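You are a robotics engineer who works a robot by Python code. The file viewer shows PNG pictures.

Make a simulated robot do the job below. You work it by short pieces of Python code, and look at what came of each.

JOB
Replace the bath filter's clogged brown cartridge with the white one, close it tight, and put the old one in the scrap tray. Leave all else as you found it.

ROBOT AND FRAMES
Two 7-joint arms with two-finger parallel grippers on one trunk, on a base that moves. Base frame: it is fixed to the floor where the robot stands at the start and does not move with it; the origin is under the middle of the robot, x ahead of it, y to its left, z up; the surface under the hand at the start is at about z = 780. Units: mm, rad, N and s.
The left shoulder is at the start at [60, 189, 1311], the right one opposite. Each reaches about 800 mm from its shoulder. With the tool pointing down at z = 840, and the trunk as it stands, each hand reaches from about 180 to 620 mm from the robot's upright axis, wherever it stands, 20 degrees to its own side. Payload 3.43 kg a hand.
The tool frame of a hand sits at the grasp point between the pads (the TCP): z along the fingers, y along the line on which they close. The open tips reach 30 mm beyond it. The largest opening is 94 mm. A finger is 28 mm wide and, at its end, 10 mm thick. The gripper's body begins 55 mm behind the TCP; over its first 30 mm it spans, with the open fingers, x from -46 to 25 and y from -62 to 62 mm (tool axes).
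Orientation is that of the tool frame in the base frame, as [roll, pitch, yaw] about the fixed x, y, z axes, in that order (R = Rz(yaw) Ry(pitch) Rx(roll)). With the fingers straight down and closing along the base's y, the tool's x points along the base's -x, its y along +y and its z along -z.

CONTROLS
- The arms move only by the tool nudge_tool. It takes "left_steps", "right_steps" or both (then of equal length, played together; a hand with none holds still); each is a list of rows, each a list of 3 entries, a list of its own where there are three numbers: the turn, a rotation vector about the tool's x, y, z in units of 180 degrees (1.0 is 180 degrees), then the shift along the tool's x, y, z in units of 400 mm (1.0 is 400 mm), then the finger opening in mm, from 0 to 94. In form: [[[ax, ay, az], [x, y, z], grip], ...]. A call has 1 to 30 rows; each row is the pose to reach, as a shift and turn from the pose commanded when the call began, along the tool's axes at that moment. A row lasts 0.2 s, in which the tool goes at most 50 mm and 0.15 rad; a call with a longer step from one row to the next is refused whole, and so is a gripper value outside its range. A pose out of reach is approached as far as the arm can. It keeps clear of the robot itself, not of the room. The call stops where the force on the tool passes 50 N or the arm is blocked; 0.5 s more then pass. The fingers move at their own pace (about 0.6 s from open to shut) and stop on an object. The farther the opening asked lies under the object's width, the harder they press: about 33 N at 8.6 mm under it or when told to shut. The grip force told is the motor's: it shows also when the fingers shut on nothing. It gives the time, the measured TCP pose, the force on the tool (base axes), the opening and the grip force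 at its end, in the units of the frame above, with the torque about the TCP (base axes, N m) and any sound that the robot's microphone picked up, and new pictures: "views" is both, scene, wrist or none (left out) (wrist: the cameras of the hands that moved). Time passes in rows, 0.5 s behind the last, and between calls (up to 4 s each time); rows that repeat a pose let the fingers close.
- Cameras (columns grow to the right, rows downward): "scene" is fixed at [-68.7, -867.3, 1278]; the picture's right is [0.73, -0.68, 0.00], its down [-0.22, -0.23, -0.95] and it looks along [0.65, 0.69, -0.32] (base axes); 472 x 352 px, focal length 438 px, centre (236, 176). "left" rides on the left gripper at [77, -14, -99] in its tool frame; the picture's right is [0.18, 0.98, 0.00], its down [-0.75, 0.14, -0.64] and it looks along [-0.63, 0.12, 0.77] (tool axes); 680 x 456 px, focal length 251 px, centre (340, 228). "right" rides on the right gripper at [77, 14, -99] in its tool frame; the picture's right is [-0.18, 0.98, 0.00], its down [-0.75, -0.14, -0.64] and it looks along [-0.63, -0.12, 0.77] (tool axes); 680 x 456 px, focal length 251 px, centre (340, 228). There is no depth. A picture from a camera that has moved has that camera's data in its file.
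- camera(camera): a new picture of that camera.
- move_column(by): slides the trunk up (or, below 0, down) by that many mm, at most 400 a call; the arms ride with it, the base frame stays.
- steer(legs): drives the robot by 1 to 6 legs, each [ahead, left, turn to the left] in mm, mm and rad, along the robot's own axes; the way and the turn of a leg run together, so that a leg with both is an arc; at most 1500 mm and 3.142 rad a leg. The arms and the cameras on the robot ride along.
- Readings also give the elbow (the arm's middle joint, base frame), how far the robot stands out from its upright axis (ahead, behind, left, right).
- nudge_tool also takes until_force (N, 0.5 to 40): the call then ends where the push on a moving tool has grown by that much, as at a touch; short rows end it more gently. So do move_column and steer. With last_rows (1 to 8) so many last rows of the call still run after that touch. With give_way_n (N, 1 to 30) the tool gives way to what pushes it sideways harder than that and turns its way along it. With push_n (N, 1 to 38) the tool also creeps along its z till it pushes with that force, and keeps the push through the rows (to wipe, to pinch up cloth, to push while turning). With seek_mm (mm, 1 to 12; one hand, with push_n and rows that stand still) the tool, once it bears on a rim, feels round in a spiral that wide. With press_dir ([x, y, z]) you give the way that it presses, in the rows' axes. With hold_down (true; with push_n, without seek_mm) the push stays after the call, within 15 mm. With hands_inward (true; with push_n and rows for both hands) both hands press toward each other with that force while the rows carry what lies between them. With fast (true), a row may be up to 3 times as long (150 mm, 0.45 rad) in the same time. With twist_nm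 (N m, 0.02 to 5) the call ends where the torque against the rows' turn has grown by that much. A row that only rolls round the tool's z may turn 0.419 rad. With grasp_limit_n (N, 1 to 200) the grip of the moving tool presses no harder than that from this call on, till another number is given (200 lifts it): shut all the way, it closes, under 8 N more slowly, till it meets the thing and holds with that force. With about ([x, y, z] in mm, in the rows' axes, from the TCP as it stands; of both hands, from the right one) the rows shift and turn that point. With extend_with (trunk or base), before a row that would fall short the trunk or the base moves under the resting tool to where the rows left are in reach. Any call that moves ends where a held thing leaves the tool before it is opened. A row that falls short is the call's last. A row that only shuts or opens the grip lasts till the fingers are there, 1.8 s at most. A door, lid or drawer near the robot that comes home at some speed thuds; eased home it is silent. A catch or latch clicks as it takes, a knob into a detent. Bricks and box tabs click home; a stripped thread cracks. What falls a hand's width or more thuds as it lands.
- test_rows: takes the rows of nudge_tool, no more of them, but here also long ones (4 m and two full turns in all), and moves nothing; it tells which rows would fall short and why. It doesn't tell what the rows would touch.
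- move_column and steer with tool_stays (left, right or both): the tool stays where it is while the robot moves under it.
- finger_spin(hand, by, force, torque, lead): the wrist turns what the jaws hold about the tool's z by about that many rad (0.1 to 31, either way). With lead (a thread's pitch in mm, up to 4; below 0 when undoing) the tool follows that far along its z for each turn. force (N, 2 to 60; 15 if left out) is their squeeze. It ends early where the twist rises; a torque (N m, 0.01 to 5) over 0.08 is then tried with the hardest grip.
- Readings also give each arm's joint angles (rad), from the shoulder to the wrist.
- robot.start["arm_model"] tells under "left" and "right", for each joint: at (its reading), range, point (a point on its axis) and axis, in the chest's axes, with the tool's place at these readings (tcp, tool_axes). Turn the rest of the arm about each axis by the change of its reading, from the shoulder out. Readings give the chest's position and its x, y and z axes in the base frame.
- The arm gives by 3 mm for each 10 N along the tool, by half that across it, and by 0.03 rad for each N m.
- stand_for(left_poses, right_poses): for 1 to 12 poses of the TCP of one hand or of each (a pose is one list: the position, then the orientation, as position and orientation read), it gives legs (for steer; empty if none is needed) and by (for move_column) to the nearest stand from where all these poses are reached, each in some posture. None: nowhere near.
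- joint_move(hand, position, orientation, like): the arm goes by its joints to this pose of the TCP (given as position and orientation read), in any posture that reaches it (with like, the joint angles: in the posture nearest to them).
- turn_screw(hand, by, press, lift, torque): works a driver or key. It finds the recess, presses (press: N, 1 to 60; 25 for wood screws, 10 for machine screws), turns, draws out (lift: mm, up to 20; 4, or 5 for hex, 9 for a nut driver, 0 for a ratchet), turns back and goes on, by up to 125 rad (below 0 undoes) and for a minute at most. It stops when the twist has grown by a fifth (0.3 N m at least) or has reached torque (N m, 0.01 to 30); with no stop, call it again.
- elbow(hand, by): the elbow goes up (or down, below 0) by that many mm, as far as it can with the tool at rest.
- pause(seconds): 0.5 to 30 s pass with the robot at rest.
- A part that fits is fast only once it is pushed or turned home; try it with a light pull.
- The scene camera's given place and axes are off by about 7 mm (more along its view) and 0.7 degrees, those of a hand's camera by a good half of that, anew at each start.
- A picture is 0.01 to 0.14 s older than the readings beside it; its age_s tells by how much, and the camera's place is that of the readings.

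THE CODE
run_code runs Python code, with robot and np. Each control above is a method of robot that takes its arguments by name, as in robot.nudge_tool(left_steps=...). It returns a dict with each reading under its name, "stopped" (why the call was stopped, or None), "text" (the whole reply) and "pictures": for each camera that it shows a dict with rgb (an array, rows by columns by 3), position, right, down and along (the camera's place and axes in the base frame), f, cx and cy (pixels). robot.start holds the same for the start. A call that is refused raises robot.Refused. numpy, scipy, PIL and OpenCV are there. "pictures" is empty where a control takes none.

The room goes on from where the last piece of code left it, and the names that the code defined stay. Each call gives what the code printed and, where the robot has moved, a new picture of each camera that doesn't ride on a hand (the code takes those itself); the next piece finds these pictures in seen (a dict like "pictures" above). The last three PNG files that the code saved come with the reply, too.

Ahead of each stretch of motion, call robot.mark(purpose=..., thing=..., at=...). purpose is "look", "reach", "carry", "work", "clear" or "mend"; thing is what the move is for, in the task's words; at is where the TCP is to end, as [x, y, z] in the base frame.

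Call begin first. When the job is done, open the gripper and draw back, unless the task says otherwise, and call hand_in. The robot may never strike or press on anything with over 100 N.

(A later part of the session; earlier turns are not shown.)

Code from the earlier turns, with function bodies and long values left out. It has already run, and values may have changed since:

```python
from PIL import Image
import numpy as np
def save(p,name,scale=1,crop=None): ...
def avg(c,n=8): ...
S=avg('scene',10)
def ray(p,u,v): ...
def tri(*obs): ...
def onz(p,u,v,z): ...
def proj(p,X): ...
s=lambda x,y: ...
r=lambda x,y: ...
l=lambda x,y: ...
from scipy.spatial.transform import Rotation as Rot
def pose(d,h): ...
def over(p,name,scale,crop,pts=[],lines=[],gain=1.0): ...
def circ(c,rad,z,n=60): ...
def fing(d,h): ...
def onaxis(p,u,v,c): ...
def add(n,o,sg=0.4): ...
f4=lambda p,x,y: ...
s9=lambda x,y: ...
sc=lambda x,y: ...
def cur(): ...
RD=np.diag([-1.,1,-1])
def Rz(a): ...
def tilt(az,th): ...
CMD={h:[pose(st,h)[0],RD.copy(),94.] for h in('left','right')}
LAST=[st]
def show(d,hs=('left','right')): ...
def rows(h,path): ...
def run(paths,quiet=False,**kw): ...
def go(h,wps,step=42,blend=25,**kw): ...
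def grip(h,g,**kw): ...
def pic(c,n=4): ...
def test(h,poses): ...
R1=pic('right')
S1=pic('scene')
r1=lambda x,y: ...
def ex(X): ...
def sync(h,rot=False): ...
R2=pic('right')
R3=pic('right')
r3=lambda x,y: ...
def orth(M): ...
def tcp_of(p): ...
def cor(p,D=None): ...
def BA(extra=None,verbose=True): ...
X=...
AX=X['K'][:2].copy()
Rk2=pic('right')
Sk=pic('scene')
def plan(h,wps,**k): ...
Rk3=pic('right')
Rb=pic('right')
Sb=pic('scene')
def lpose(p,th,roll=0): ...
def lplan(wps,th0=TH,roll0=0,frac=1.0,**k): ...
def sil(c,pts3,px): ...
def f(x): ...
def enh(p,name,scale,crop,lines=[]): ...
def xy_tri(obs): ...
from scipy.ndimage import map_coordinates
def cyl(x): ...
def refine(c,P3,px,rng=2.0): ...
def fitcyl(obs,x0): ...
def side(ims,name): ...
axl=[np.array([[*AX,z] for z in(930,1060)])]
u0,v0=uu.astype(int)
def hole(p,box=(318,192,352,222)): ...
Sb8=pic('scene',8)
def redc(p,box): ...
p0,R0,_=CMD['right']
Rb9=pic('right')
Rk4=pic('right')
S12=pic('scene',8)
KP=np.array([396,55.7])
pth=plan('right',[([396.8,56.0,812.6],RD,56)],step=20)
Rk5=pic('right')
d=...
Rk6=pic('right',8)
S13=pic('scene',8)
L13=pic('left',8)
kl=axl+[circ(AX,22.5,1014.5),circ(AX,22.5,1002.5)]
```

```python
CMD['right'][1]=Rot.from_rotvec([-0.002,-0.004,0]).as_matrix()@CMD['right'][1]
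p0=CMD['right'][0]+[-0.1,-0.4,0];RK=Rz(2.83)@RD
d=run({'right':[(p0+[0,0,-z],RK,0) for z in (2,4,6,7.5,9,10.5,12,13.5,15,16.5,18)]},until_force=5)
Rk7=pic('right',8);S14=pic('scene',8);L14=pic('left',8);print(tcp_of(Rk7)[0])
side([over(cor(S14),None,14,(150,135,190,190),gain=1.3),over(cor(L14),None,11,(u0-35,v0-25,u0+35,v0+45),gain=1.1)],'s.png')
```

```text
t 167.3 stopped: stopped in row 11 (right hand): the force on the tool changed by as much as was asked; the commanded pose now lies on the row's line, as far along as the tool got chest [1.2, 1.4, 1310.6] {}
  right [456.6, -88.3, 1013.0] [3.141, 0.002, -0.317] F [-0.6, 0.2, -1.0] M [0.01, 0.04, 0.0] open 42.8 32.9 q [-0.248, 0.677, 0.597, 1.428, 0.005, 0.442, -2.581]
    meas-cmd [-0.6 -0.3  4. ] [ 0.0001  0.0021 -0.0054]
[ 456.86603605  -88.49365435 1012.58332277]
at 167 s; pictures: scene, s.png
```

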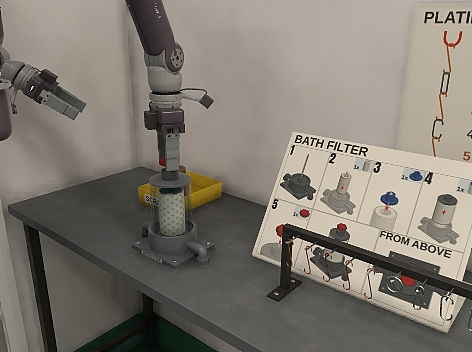

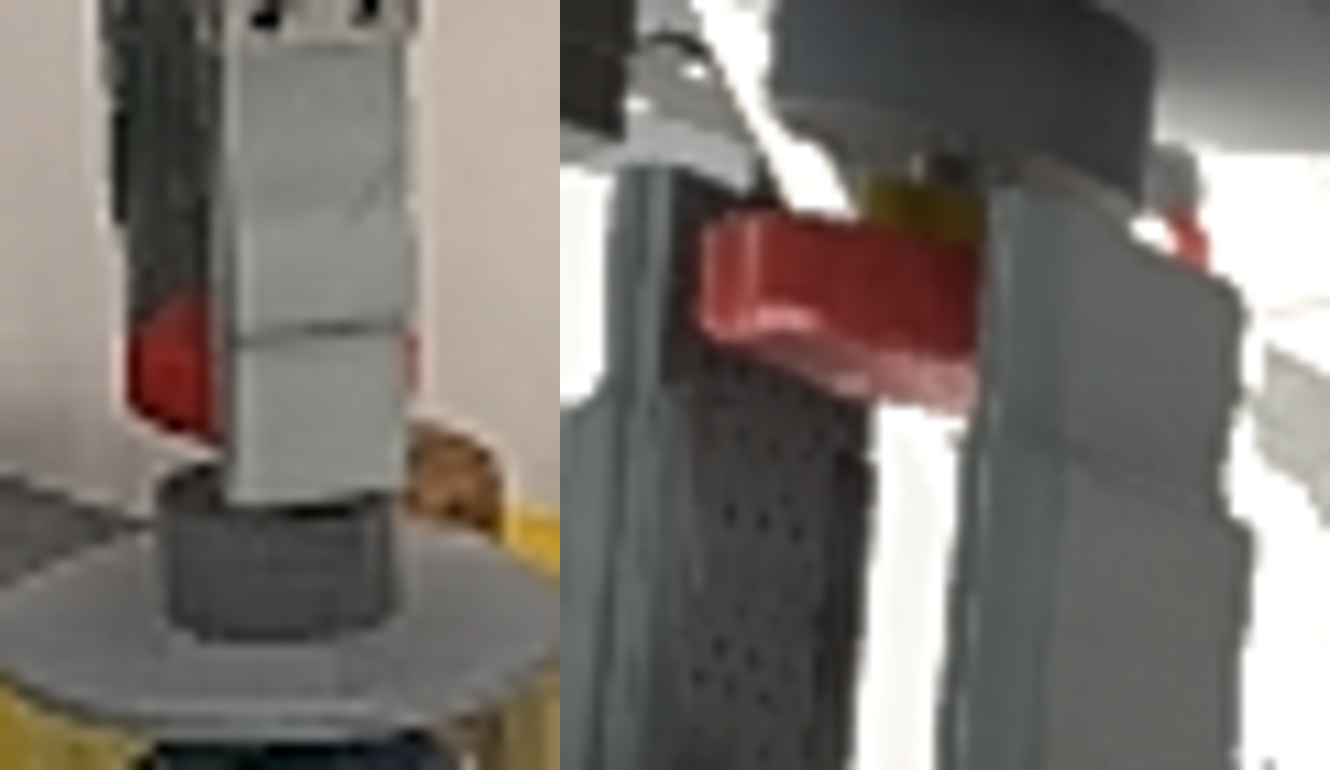

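```python
robot.mark(purpose='work',thing='red knob of the bath filter',at=[458,-88.3,1007.5])
p0,R0,_=CMD['right'];off=np.array([0.7,0,0]);c0=p0+R0@off
pth=[]
for a in np.linspace(0,2.63,19)[1:]:
    Rm=R0@Rz(a);pth.append((c0-Rm@off,Rm,0))
d=run({'right':pth},push_n=5,twist_nm=0.3)
print(d['text'][d['text'].find('chest axes'):])
Rk8=pic('right',8);S15=pic('scene',8);L15=pic('left',8);print(tcp_of(Rk8)[0])
side([over(cor(S15),None,14,(150,135,190,190),gain=1.3),over(cor(L15),None,11,(u0-35,v0-25,u0+35,v0+45),gain=1.1)],'s.png')
side([over(cor(p),None,4,(250,50,430,270),gain=1.4) for p in(Rk8,R2)],'r.png')
```

```text
t 171.3 stopped: None chest [0.8, 1.5, 1310.6] {}
  right [460.5, -88.4, 1011.9] [3.141, 0.005, -2.94] F [-1.0, 0.5, 4.2] M [0.0, 0.02, 0.04] open 42.8 32.8 q [-0.246, 0.684, 0.592, 1.422, 0.003, 0.438, 0.042]
    meas-cmd [ 2.5 -0.  -1.1] [ 0.0016 -0.0048  0.0016]
chest axes: [[1.0, 0.0, -0.0011], [0.0, 1.0, -0.001], [0.0011, 0.001, 1.0]]
[ 460.12720701  -88.3897031  1012.33877635]
at 171 s; pictures: scene, s.png, r.png
```

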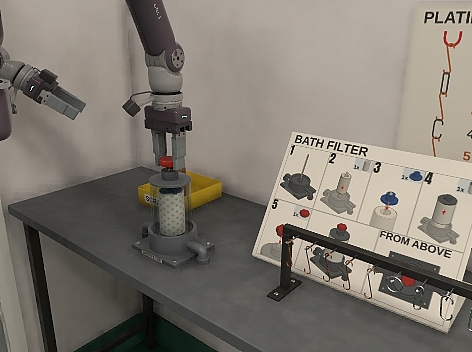

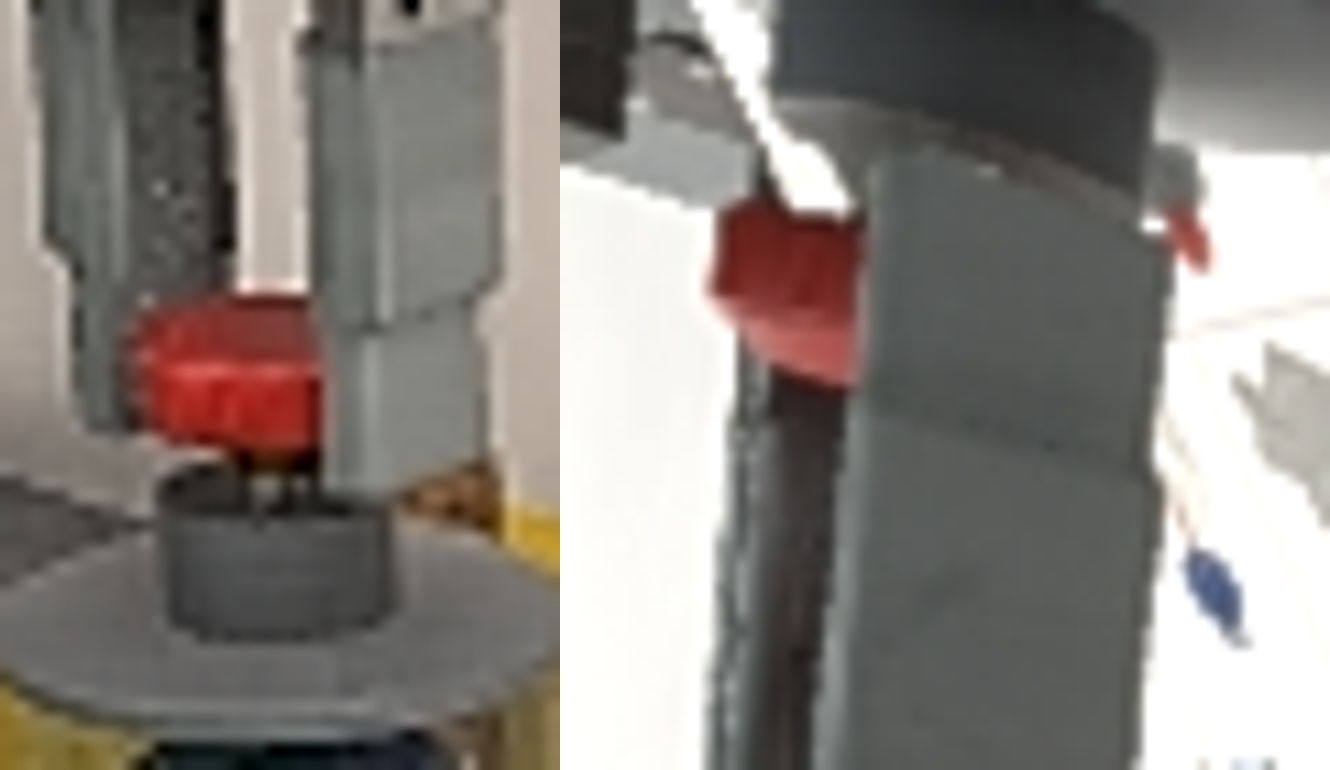

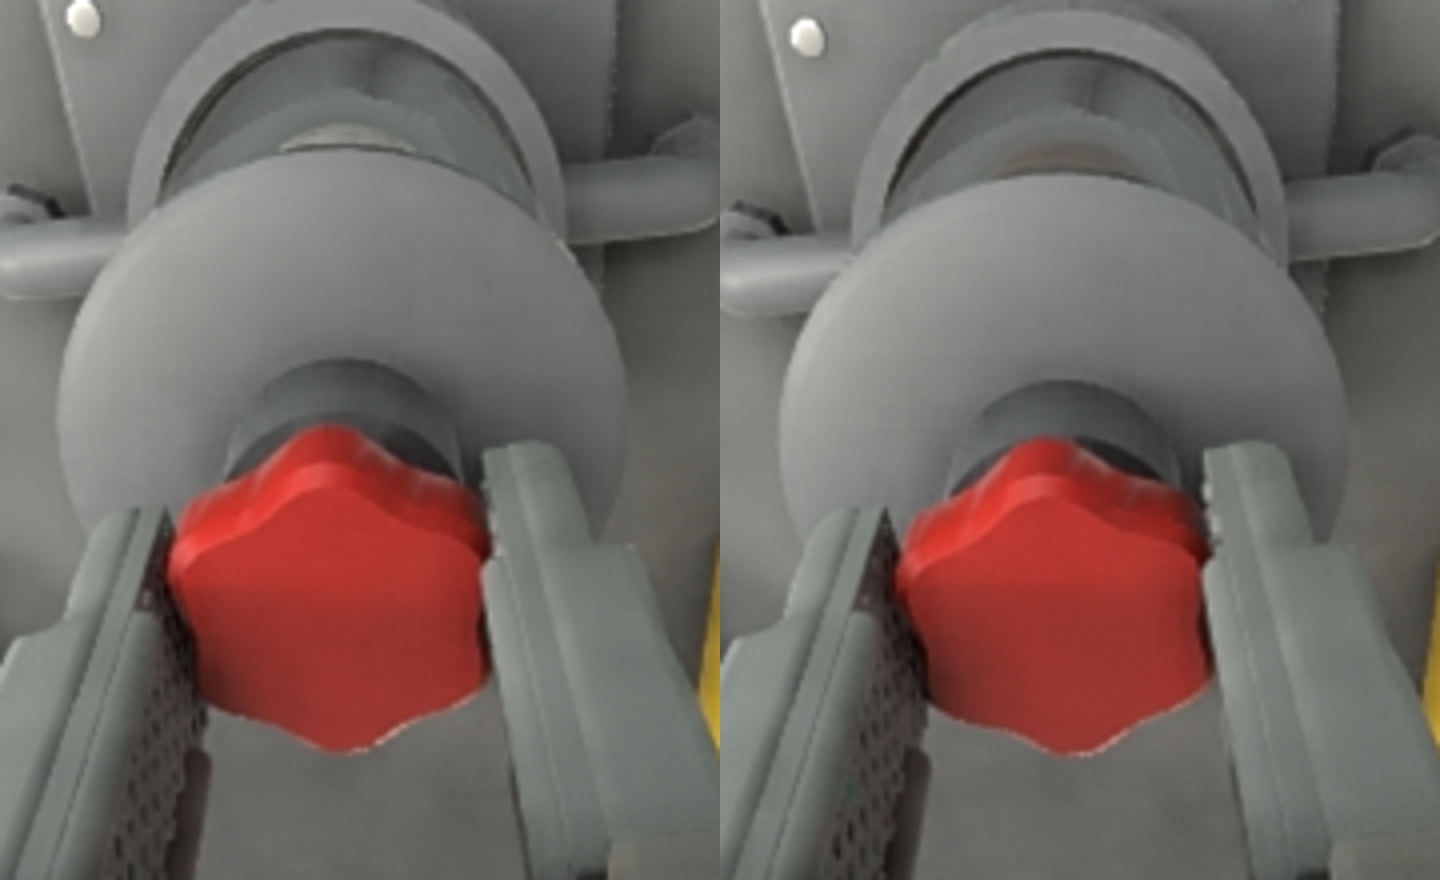

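```python
d=robot.finger_spin(hand='right',by=23.56,force=20,lead=1.25);LAST[0]=d
print(d['text'][d['text'].find('right_position'):],d['stopped'])
Rk9=pic('right',8);S16=pic('scene',8);L16=pic('left',8);print(tcp_of(Rk9)[0])
side([over(cor(S16),None,14,(150,135,190,190),gain=1.3),over(cor(S1),None,14,(150,135,190,190),gain=1.3),over(cor(L16),None,8,(u0-35,v0-25,u0+35,v0+45),gain=1.1)],'s.png')
side([over(cor(p),None,4,(250,50,430,270),lines=[circ(AX,22.5,994.6)],gain=1.4) for p in(Rk9,R2)],'r.png')
```

```text
right_position: [458.7, -89.4, 1008.8]
right_orientation: [3.137, -0.007, -2.704]
right_ft_force: [-0.1, -0.1, 0.1]
right_mean force: [0.15, -0.17, -0.24]
right_moment: [-0.01, -0.01, -0.01]
right_opening: 65.7
right_grasp_force: 0.1
right_joint angles: [-0.244, 0.695, 0.595, 1.408, 0.007, 0.449, -0.199]
right_elbow: [315.7, -126.6, 1441.6]
trunk travel left (down, up): [-883.0, 107.0]
robot x, y, heading: [-1.4, 1.2, -0.0]
stands out: [509.0, 230.0, 415.0, 267.0]
chest position: [3.1, 1.2, 1312.0]
chest axes: [[1.0, 0.0, -0.0016], [0.0, 1.0, -0.0008], [0.0016, 0.0008, 1.0]]
fingers rolled: 22.829
strokes: 11
stopped: it turns too hard, or the strokes slip, at about 0.45 N m it turns too hard, or the strokes slip, at about 0.45 N m
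[ 458.98702014  -89.39968197 1008.85064243]
at 232 s; pictures: scene, s.png, r.png
```

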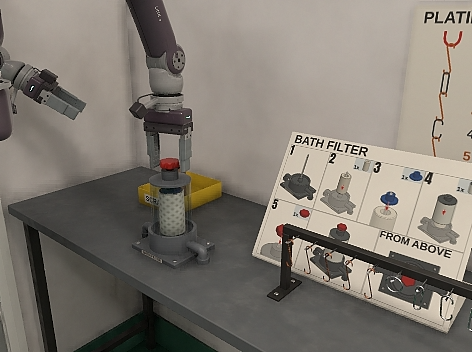

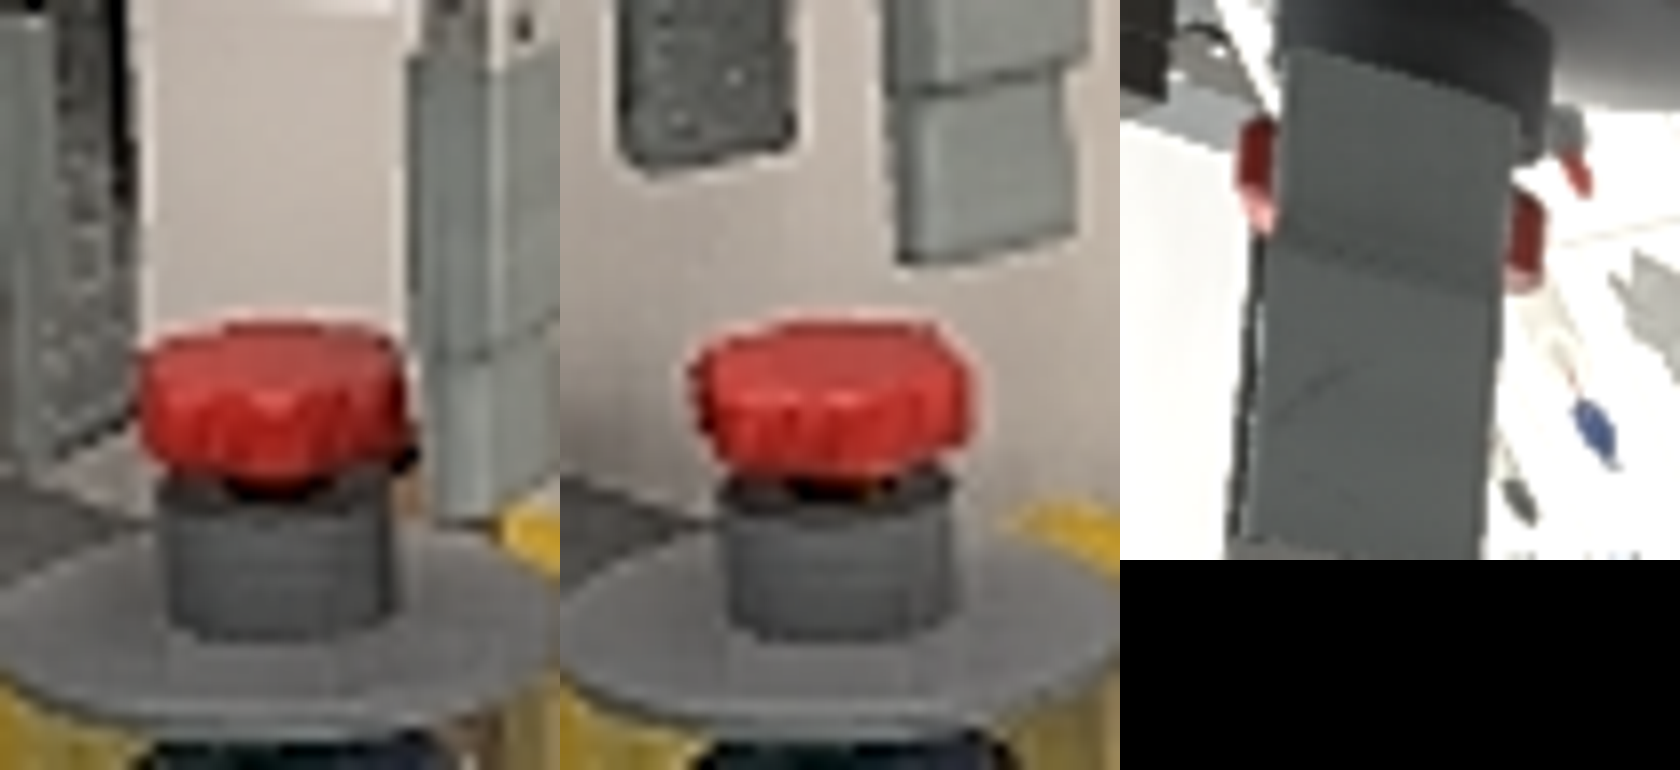

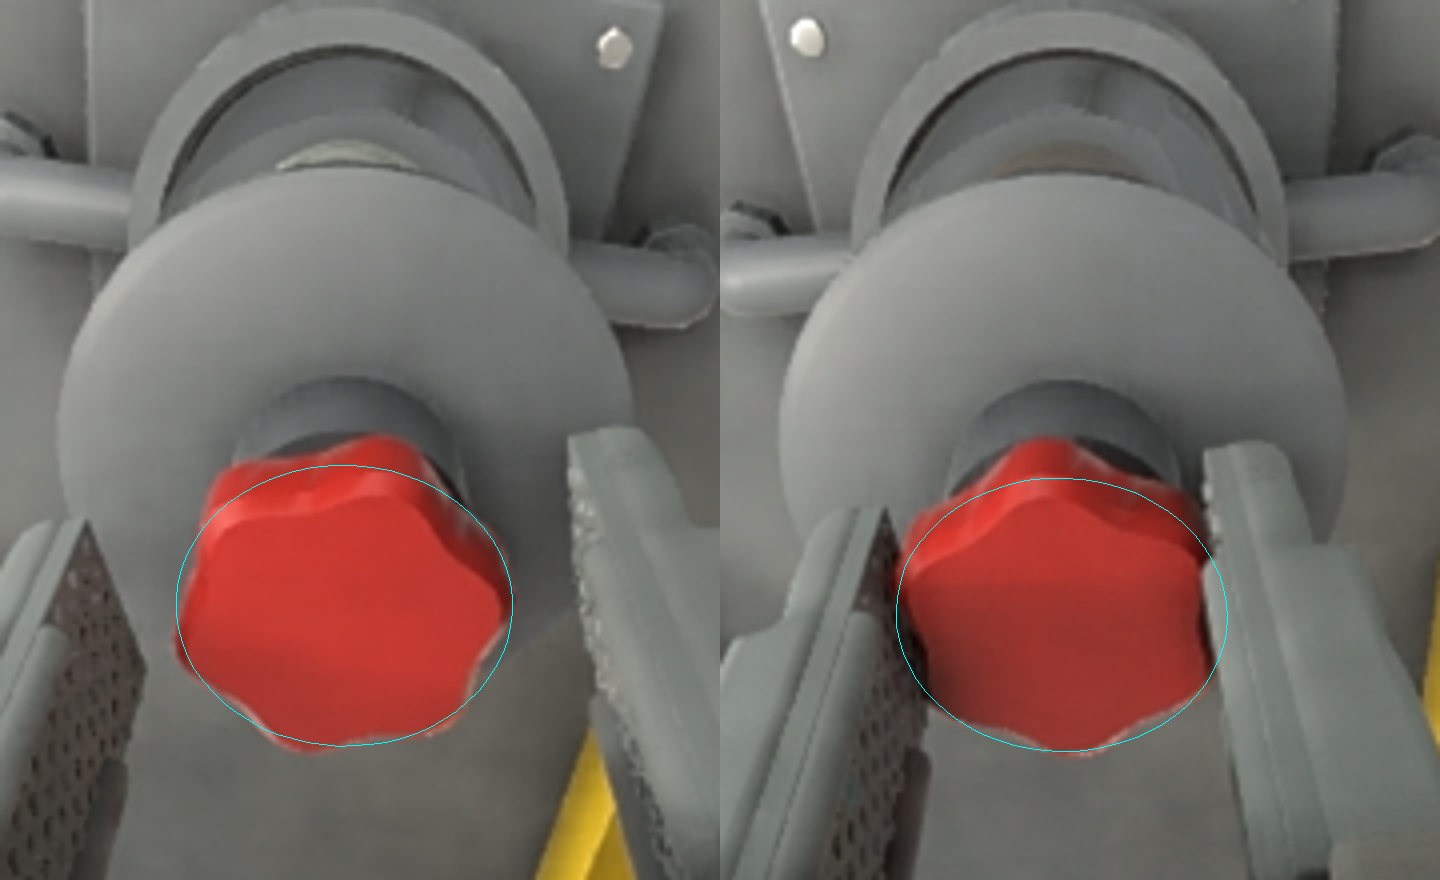

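```python
def lobes(p,z=994.6):
    c=cor(p);a=np.asarray(p['rgb'],float);red=(a[...,0]-a[...,1])/(a.sum(2)+20)
    yaw=np.arctan2(*(AX-c['position'][:2])[::-1])
    an=yaw+np.radians(np.arange(-60,60,2));rr=np.arange(12,28,0.1);out=[]
    for t in an:
        uv=proj(c,np.c_[AX[0]+rr*np.cos(t),AX[1]+rr*np.sin(t),np.full(len(rr),z)])
        v=map_coordinates(red,[uv[:,1]-.5,uv[:,0]-.5],order=1);out.append(rr[np.argmax(v<0.2)])
    A=np.c_[np.cos(6*an),np.sin(6*an),np.ones(len(an)),np.cos(an),np.sin(an)];k=np.linalg.lstsq(A,out,rcond=None)[0]
    return round(np.degrees(np.arctan2(k[1],k[0]))/6%60,1)
print([lobes(p) for p in(R1,R2,Rk9)])
sync('right');CMD['right'][1]=Rot.from_rotvec([0.001,0.004,0]).as_matrix()@Rz(np.pi-2.704)@RD;CMD['right'][2]=65
p0=np.array([458.6,-88.9,1008.4]);R0=Rz(np.pi-2.704)@RD
d=run({'right':[(p0,R0,0)]},grasp_limit_n=200)
d=run({'right':[(p0,R0@Rz(a),0) for a in np.arange(1,26)*0.06]},twist_nm=0.9)
print(d['text'][d['text'].find('chest axes'):])
Rk10=pic('right',8);S17=pic('scene',8);print(lobes(Rk10))
side([over(cor(p),None,4,(250,50,430,270),lines=[circ(AX,22.5,994.6)],gain=1.4) for p in(Rk10,Rk9)],'r.png')
```

```text
[np.float64(8.1), np.float64(6.7), np.float64(56.4)]
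t 232.3 stopped: None chest [2.3, 0.1, 1311.7] {}
  right [458.9, -88.3, 1007.1] [3.136, -0.001, -2.7] F [0.7, -2.8, 1.0] M [-0.41, 0.02, 0.1] open 37.8 33.0 q [-0.246, 0.693, 0.6, 1.412, 0.012, 0.438, -0.208]
    meas-cmd [ 0.3  0.6 -1.3] [0.0046 0.0033 0.004 ]
t 233.9 stopped: stopped in row 4 (right hand): the torque grew by the amount asked; the commanded pose is now the measured one chest [2.4, 0.1, 1311.7] {}
  right [458.7, -88.3, 1007.0] [-3.139, -0.004, -2.838] F [0.7, -0.9, -0.4] M [0.32, 0.0, 0.24] open 37.8 33.0 q [-0.25, 0.693, 0.599, 1.414, -0.005, 0.438, -0.052]
    meas-cmd [ 0.1  0.6 -1.4] [-1.000e-03  5.100e-03  1.366e+00]
chest axes: [[1.0, -0.0001, -0.0018], [0.0001, 1.0, -0.0004], [0.0018, 0.0004, 1.0]]
stopped in row 4 (right hand): the torque grew by the amount asked; the commanded pose is now the measured one
49.6
at 234 s; pictures: scene, r.png
```

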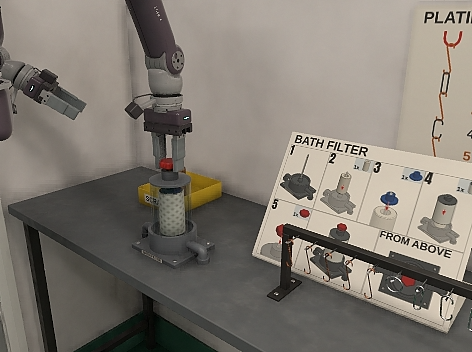

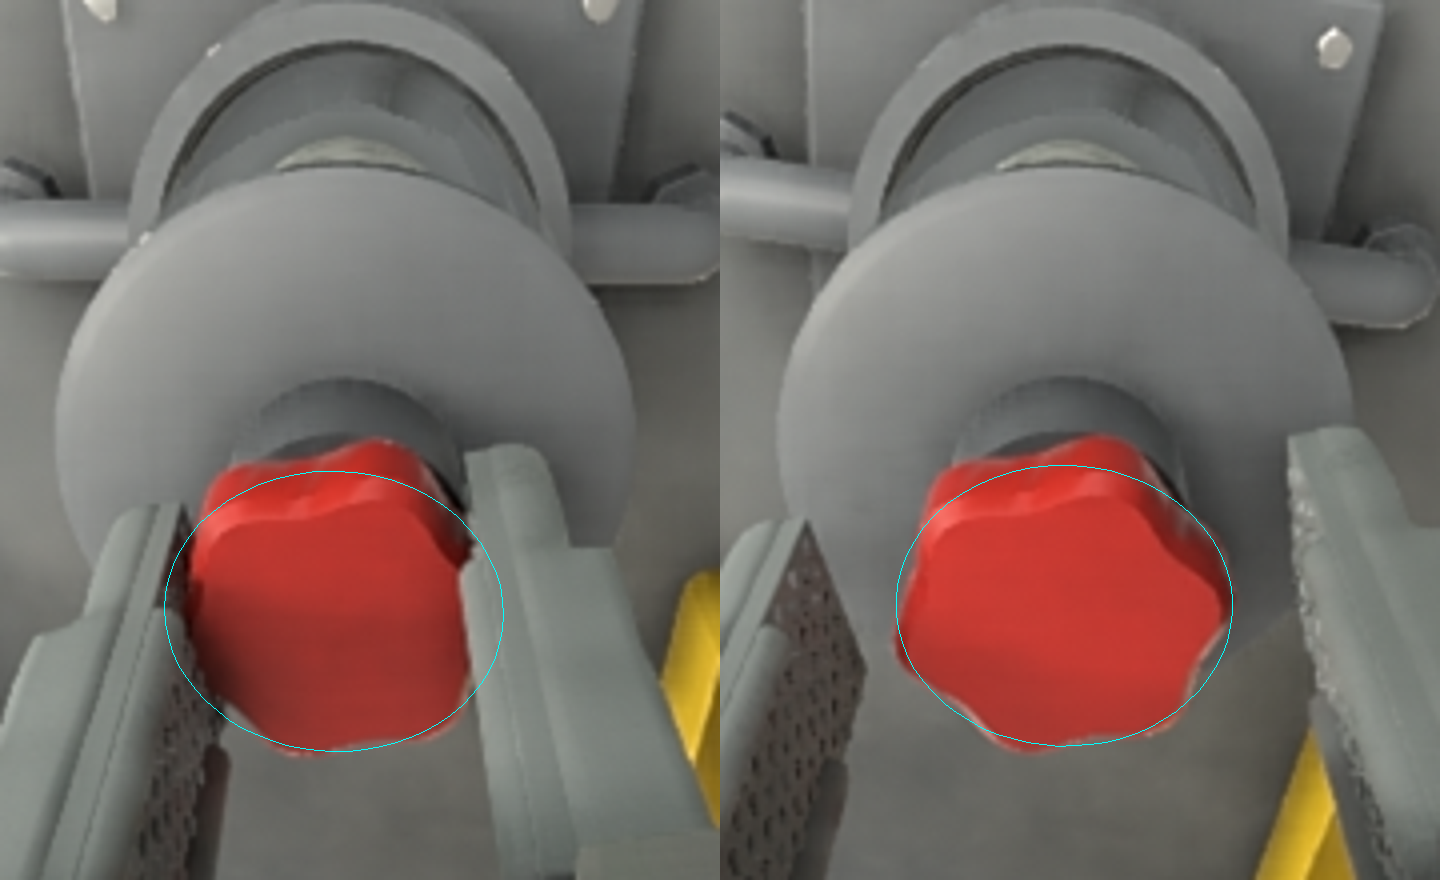

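```python
sync('right',True)
p0,R0,_=CMD['right']
robot.mark(purpose='clear',thing='red knob of the bath filter',at=[370,-150,1150])
d=run({'right':[(p0,R0,66)]},quiet=True)
d=go('right',[(p0+[0,0,60],R0,80),([370,-150,1150],R0,94)],blend=30,step=36)
SF=pic('scene',10);RF=pic('right',6);LF=pic('left',6)
print('knob in scene, start / end',redc(S,(155,152,185,171)),redc(SF,(155,152,185,171)))
side([over(cor(p),None,7,(110,145,230,275),gain=1.4) for p in(SF,S)],'s.png')
df=np.abs(SF['rgb']/SF['rgb'].mean()-S['rgb']/S['rgb'].mean()).mean(2)
side([over(cor(SF),None,1.7,None,gain=1.3),Image.fromarray(np.clip(df*500,0,255).astype(np.uint8)).resize((802,598)).convert('RGB')],'d.png')
side([over(cor(LF),None,6,(90,0,230,150),gain=1.0).rotate(180),over(cor(RF),None,3,(290,50,620,320),gain=1.4)],'l.png')
```

```text
t 236.3 stopped: None chest [1.4, 1.1, 1310.9] {}
  right [368.0, -149.4, 1151.3] [-3.139, 0.001, -2.833] F [-0.6, -0.2, 0.6] M [0.02, 0.0, -0.02] open 92.8 0.1 q [-0.126, 0.08, 0.602, 1.916, -0.005, 0.539, -0.176]
    meas-cmd [-2.   0.6  1.3] [ 0.0015 -0.0048  0.005 ]
knob in scene, start / end (array([169.48665635, 164.05374923]), np.float64(204.46755196739187)) (array([169.98470325, 164.30071055]), np.float64(208.62895739299944))
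at 236 s; pictures: scene, s.png, d.png, l.png
```

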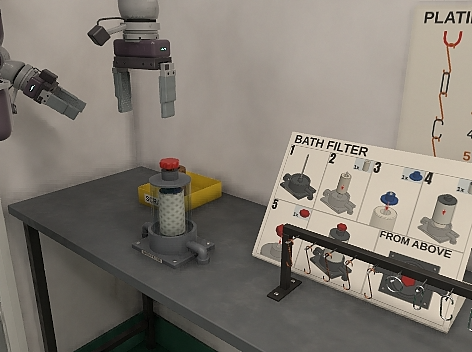

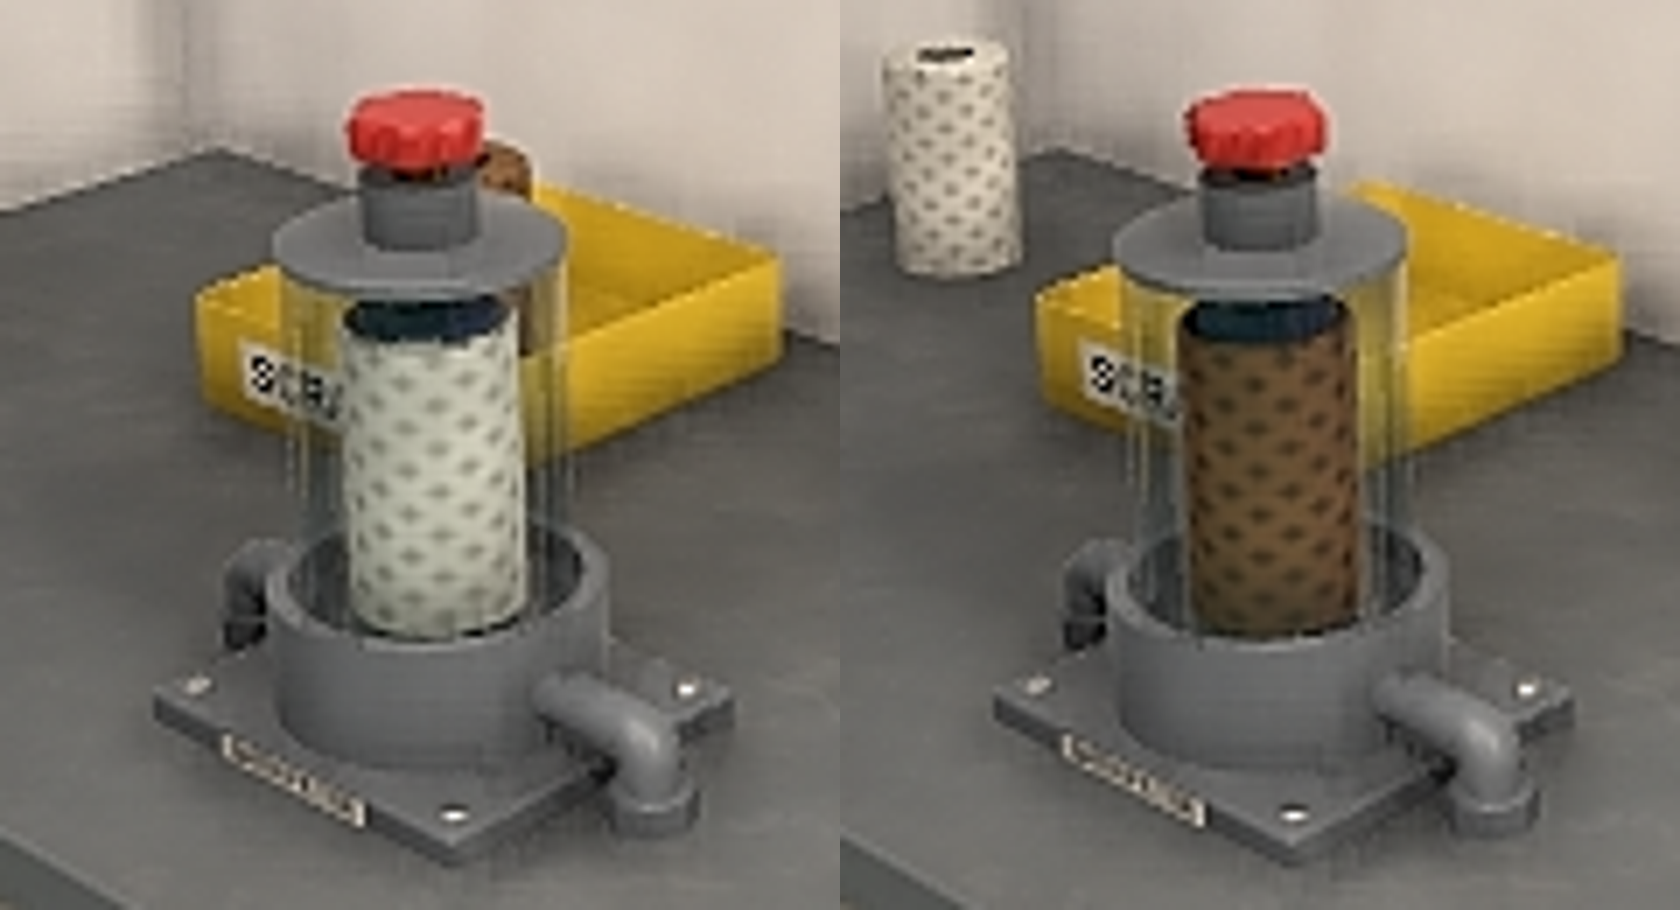

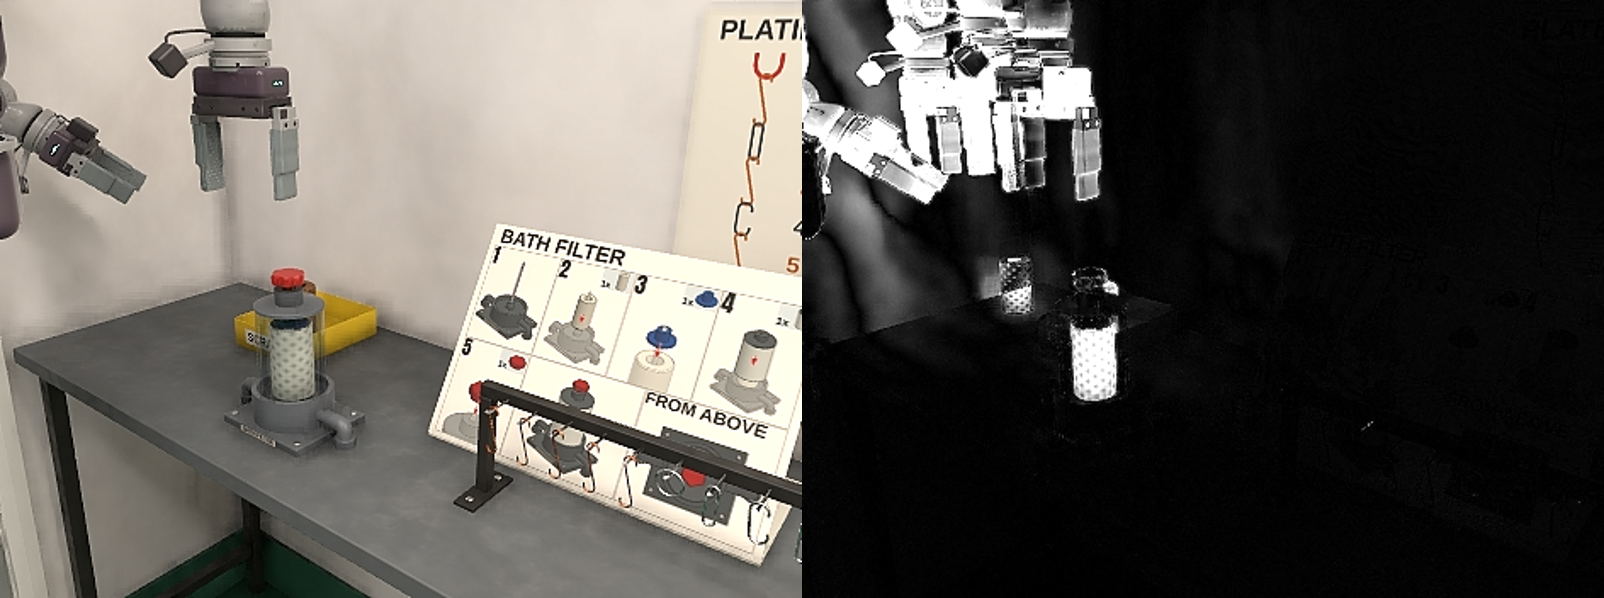

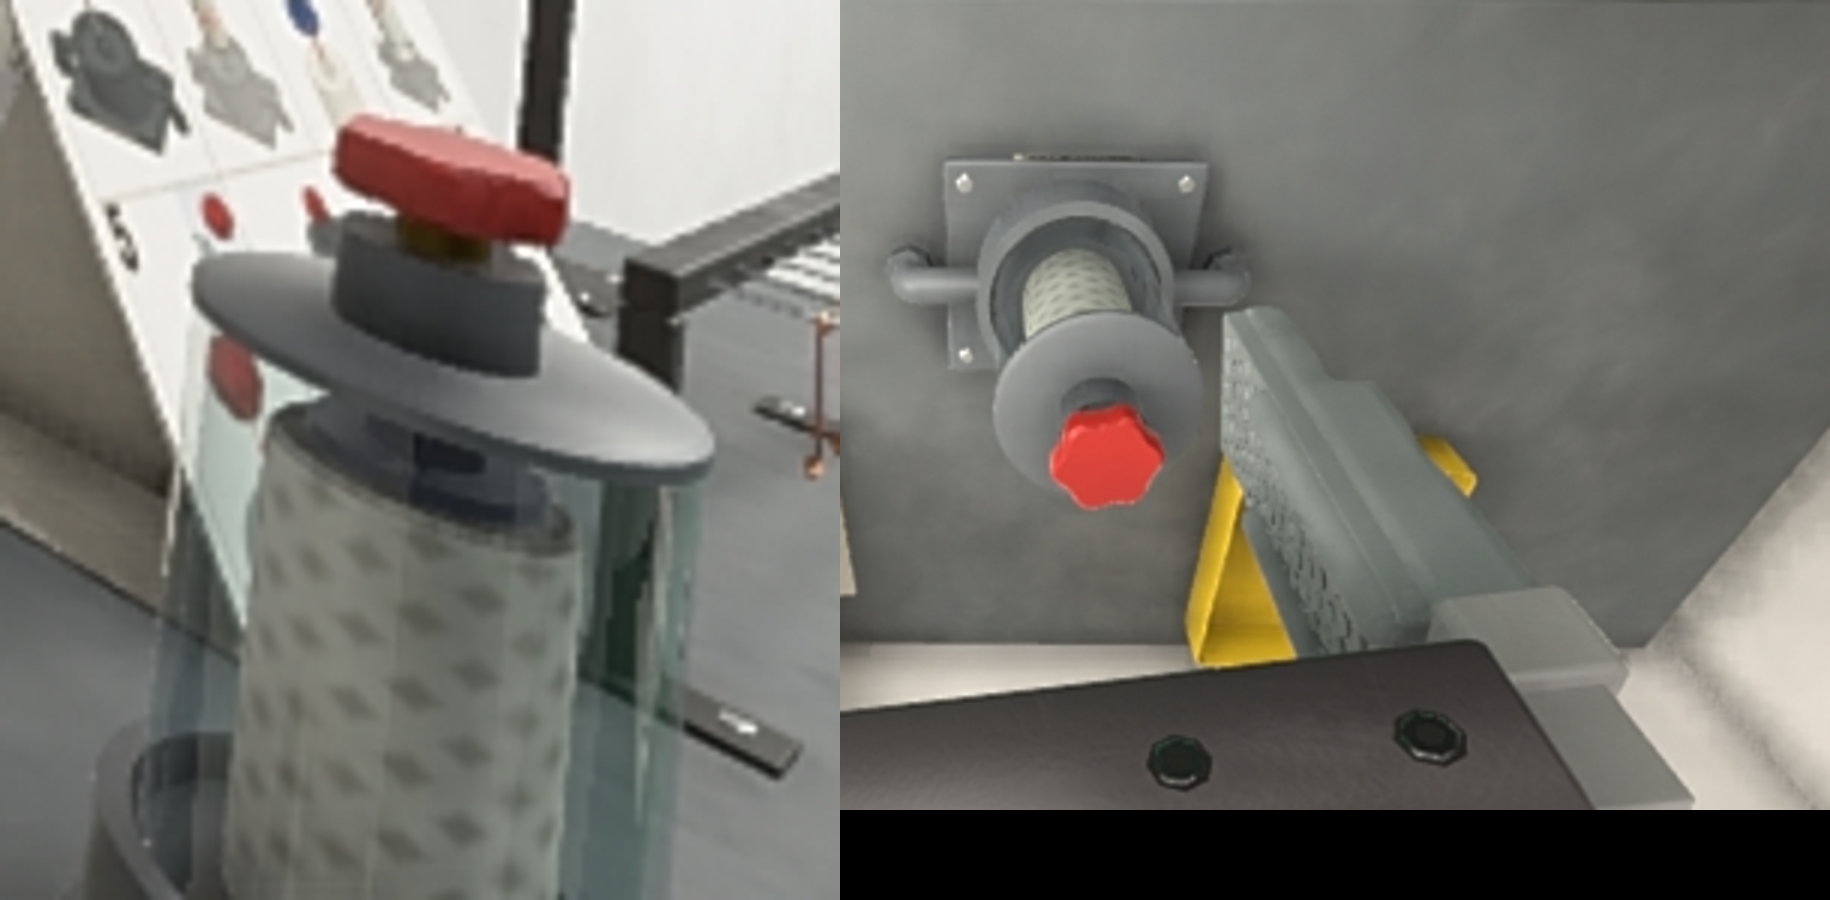

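Request:
hand_in()

```text
Handed in.
```

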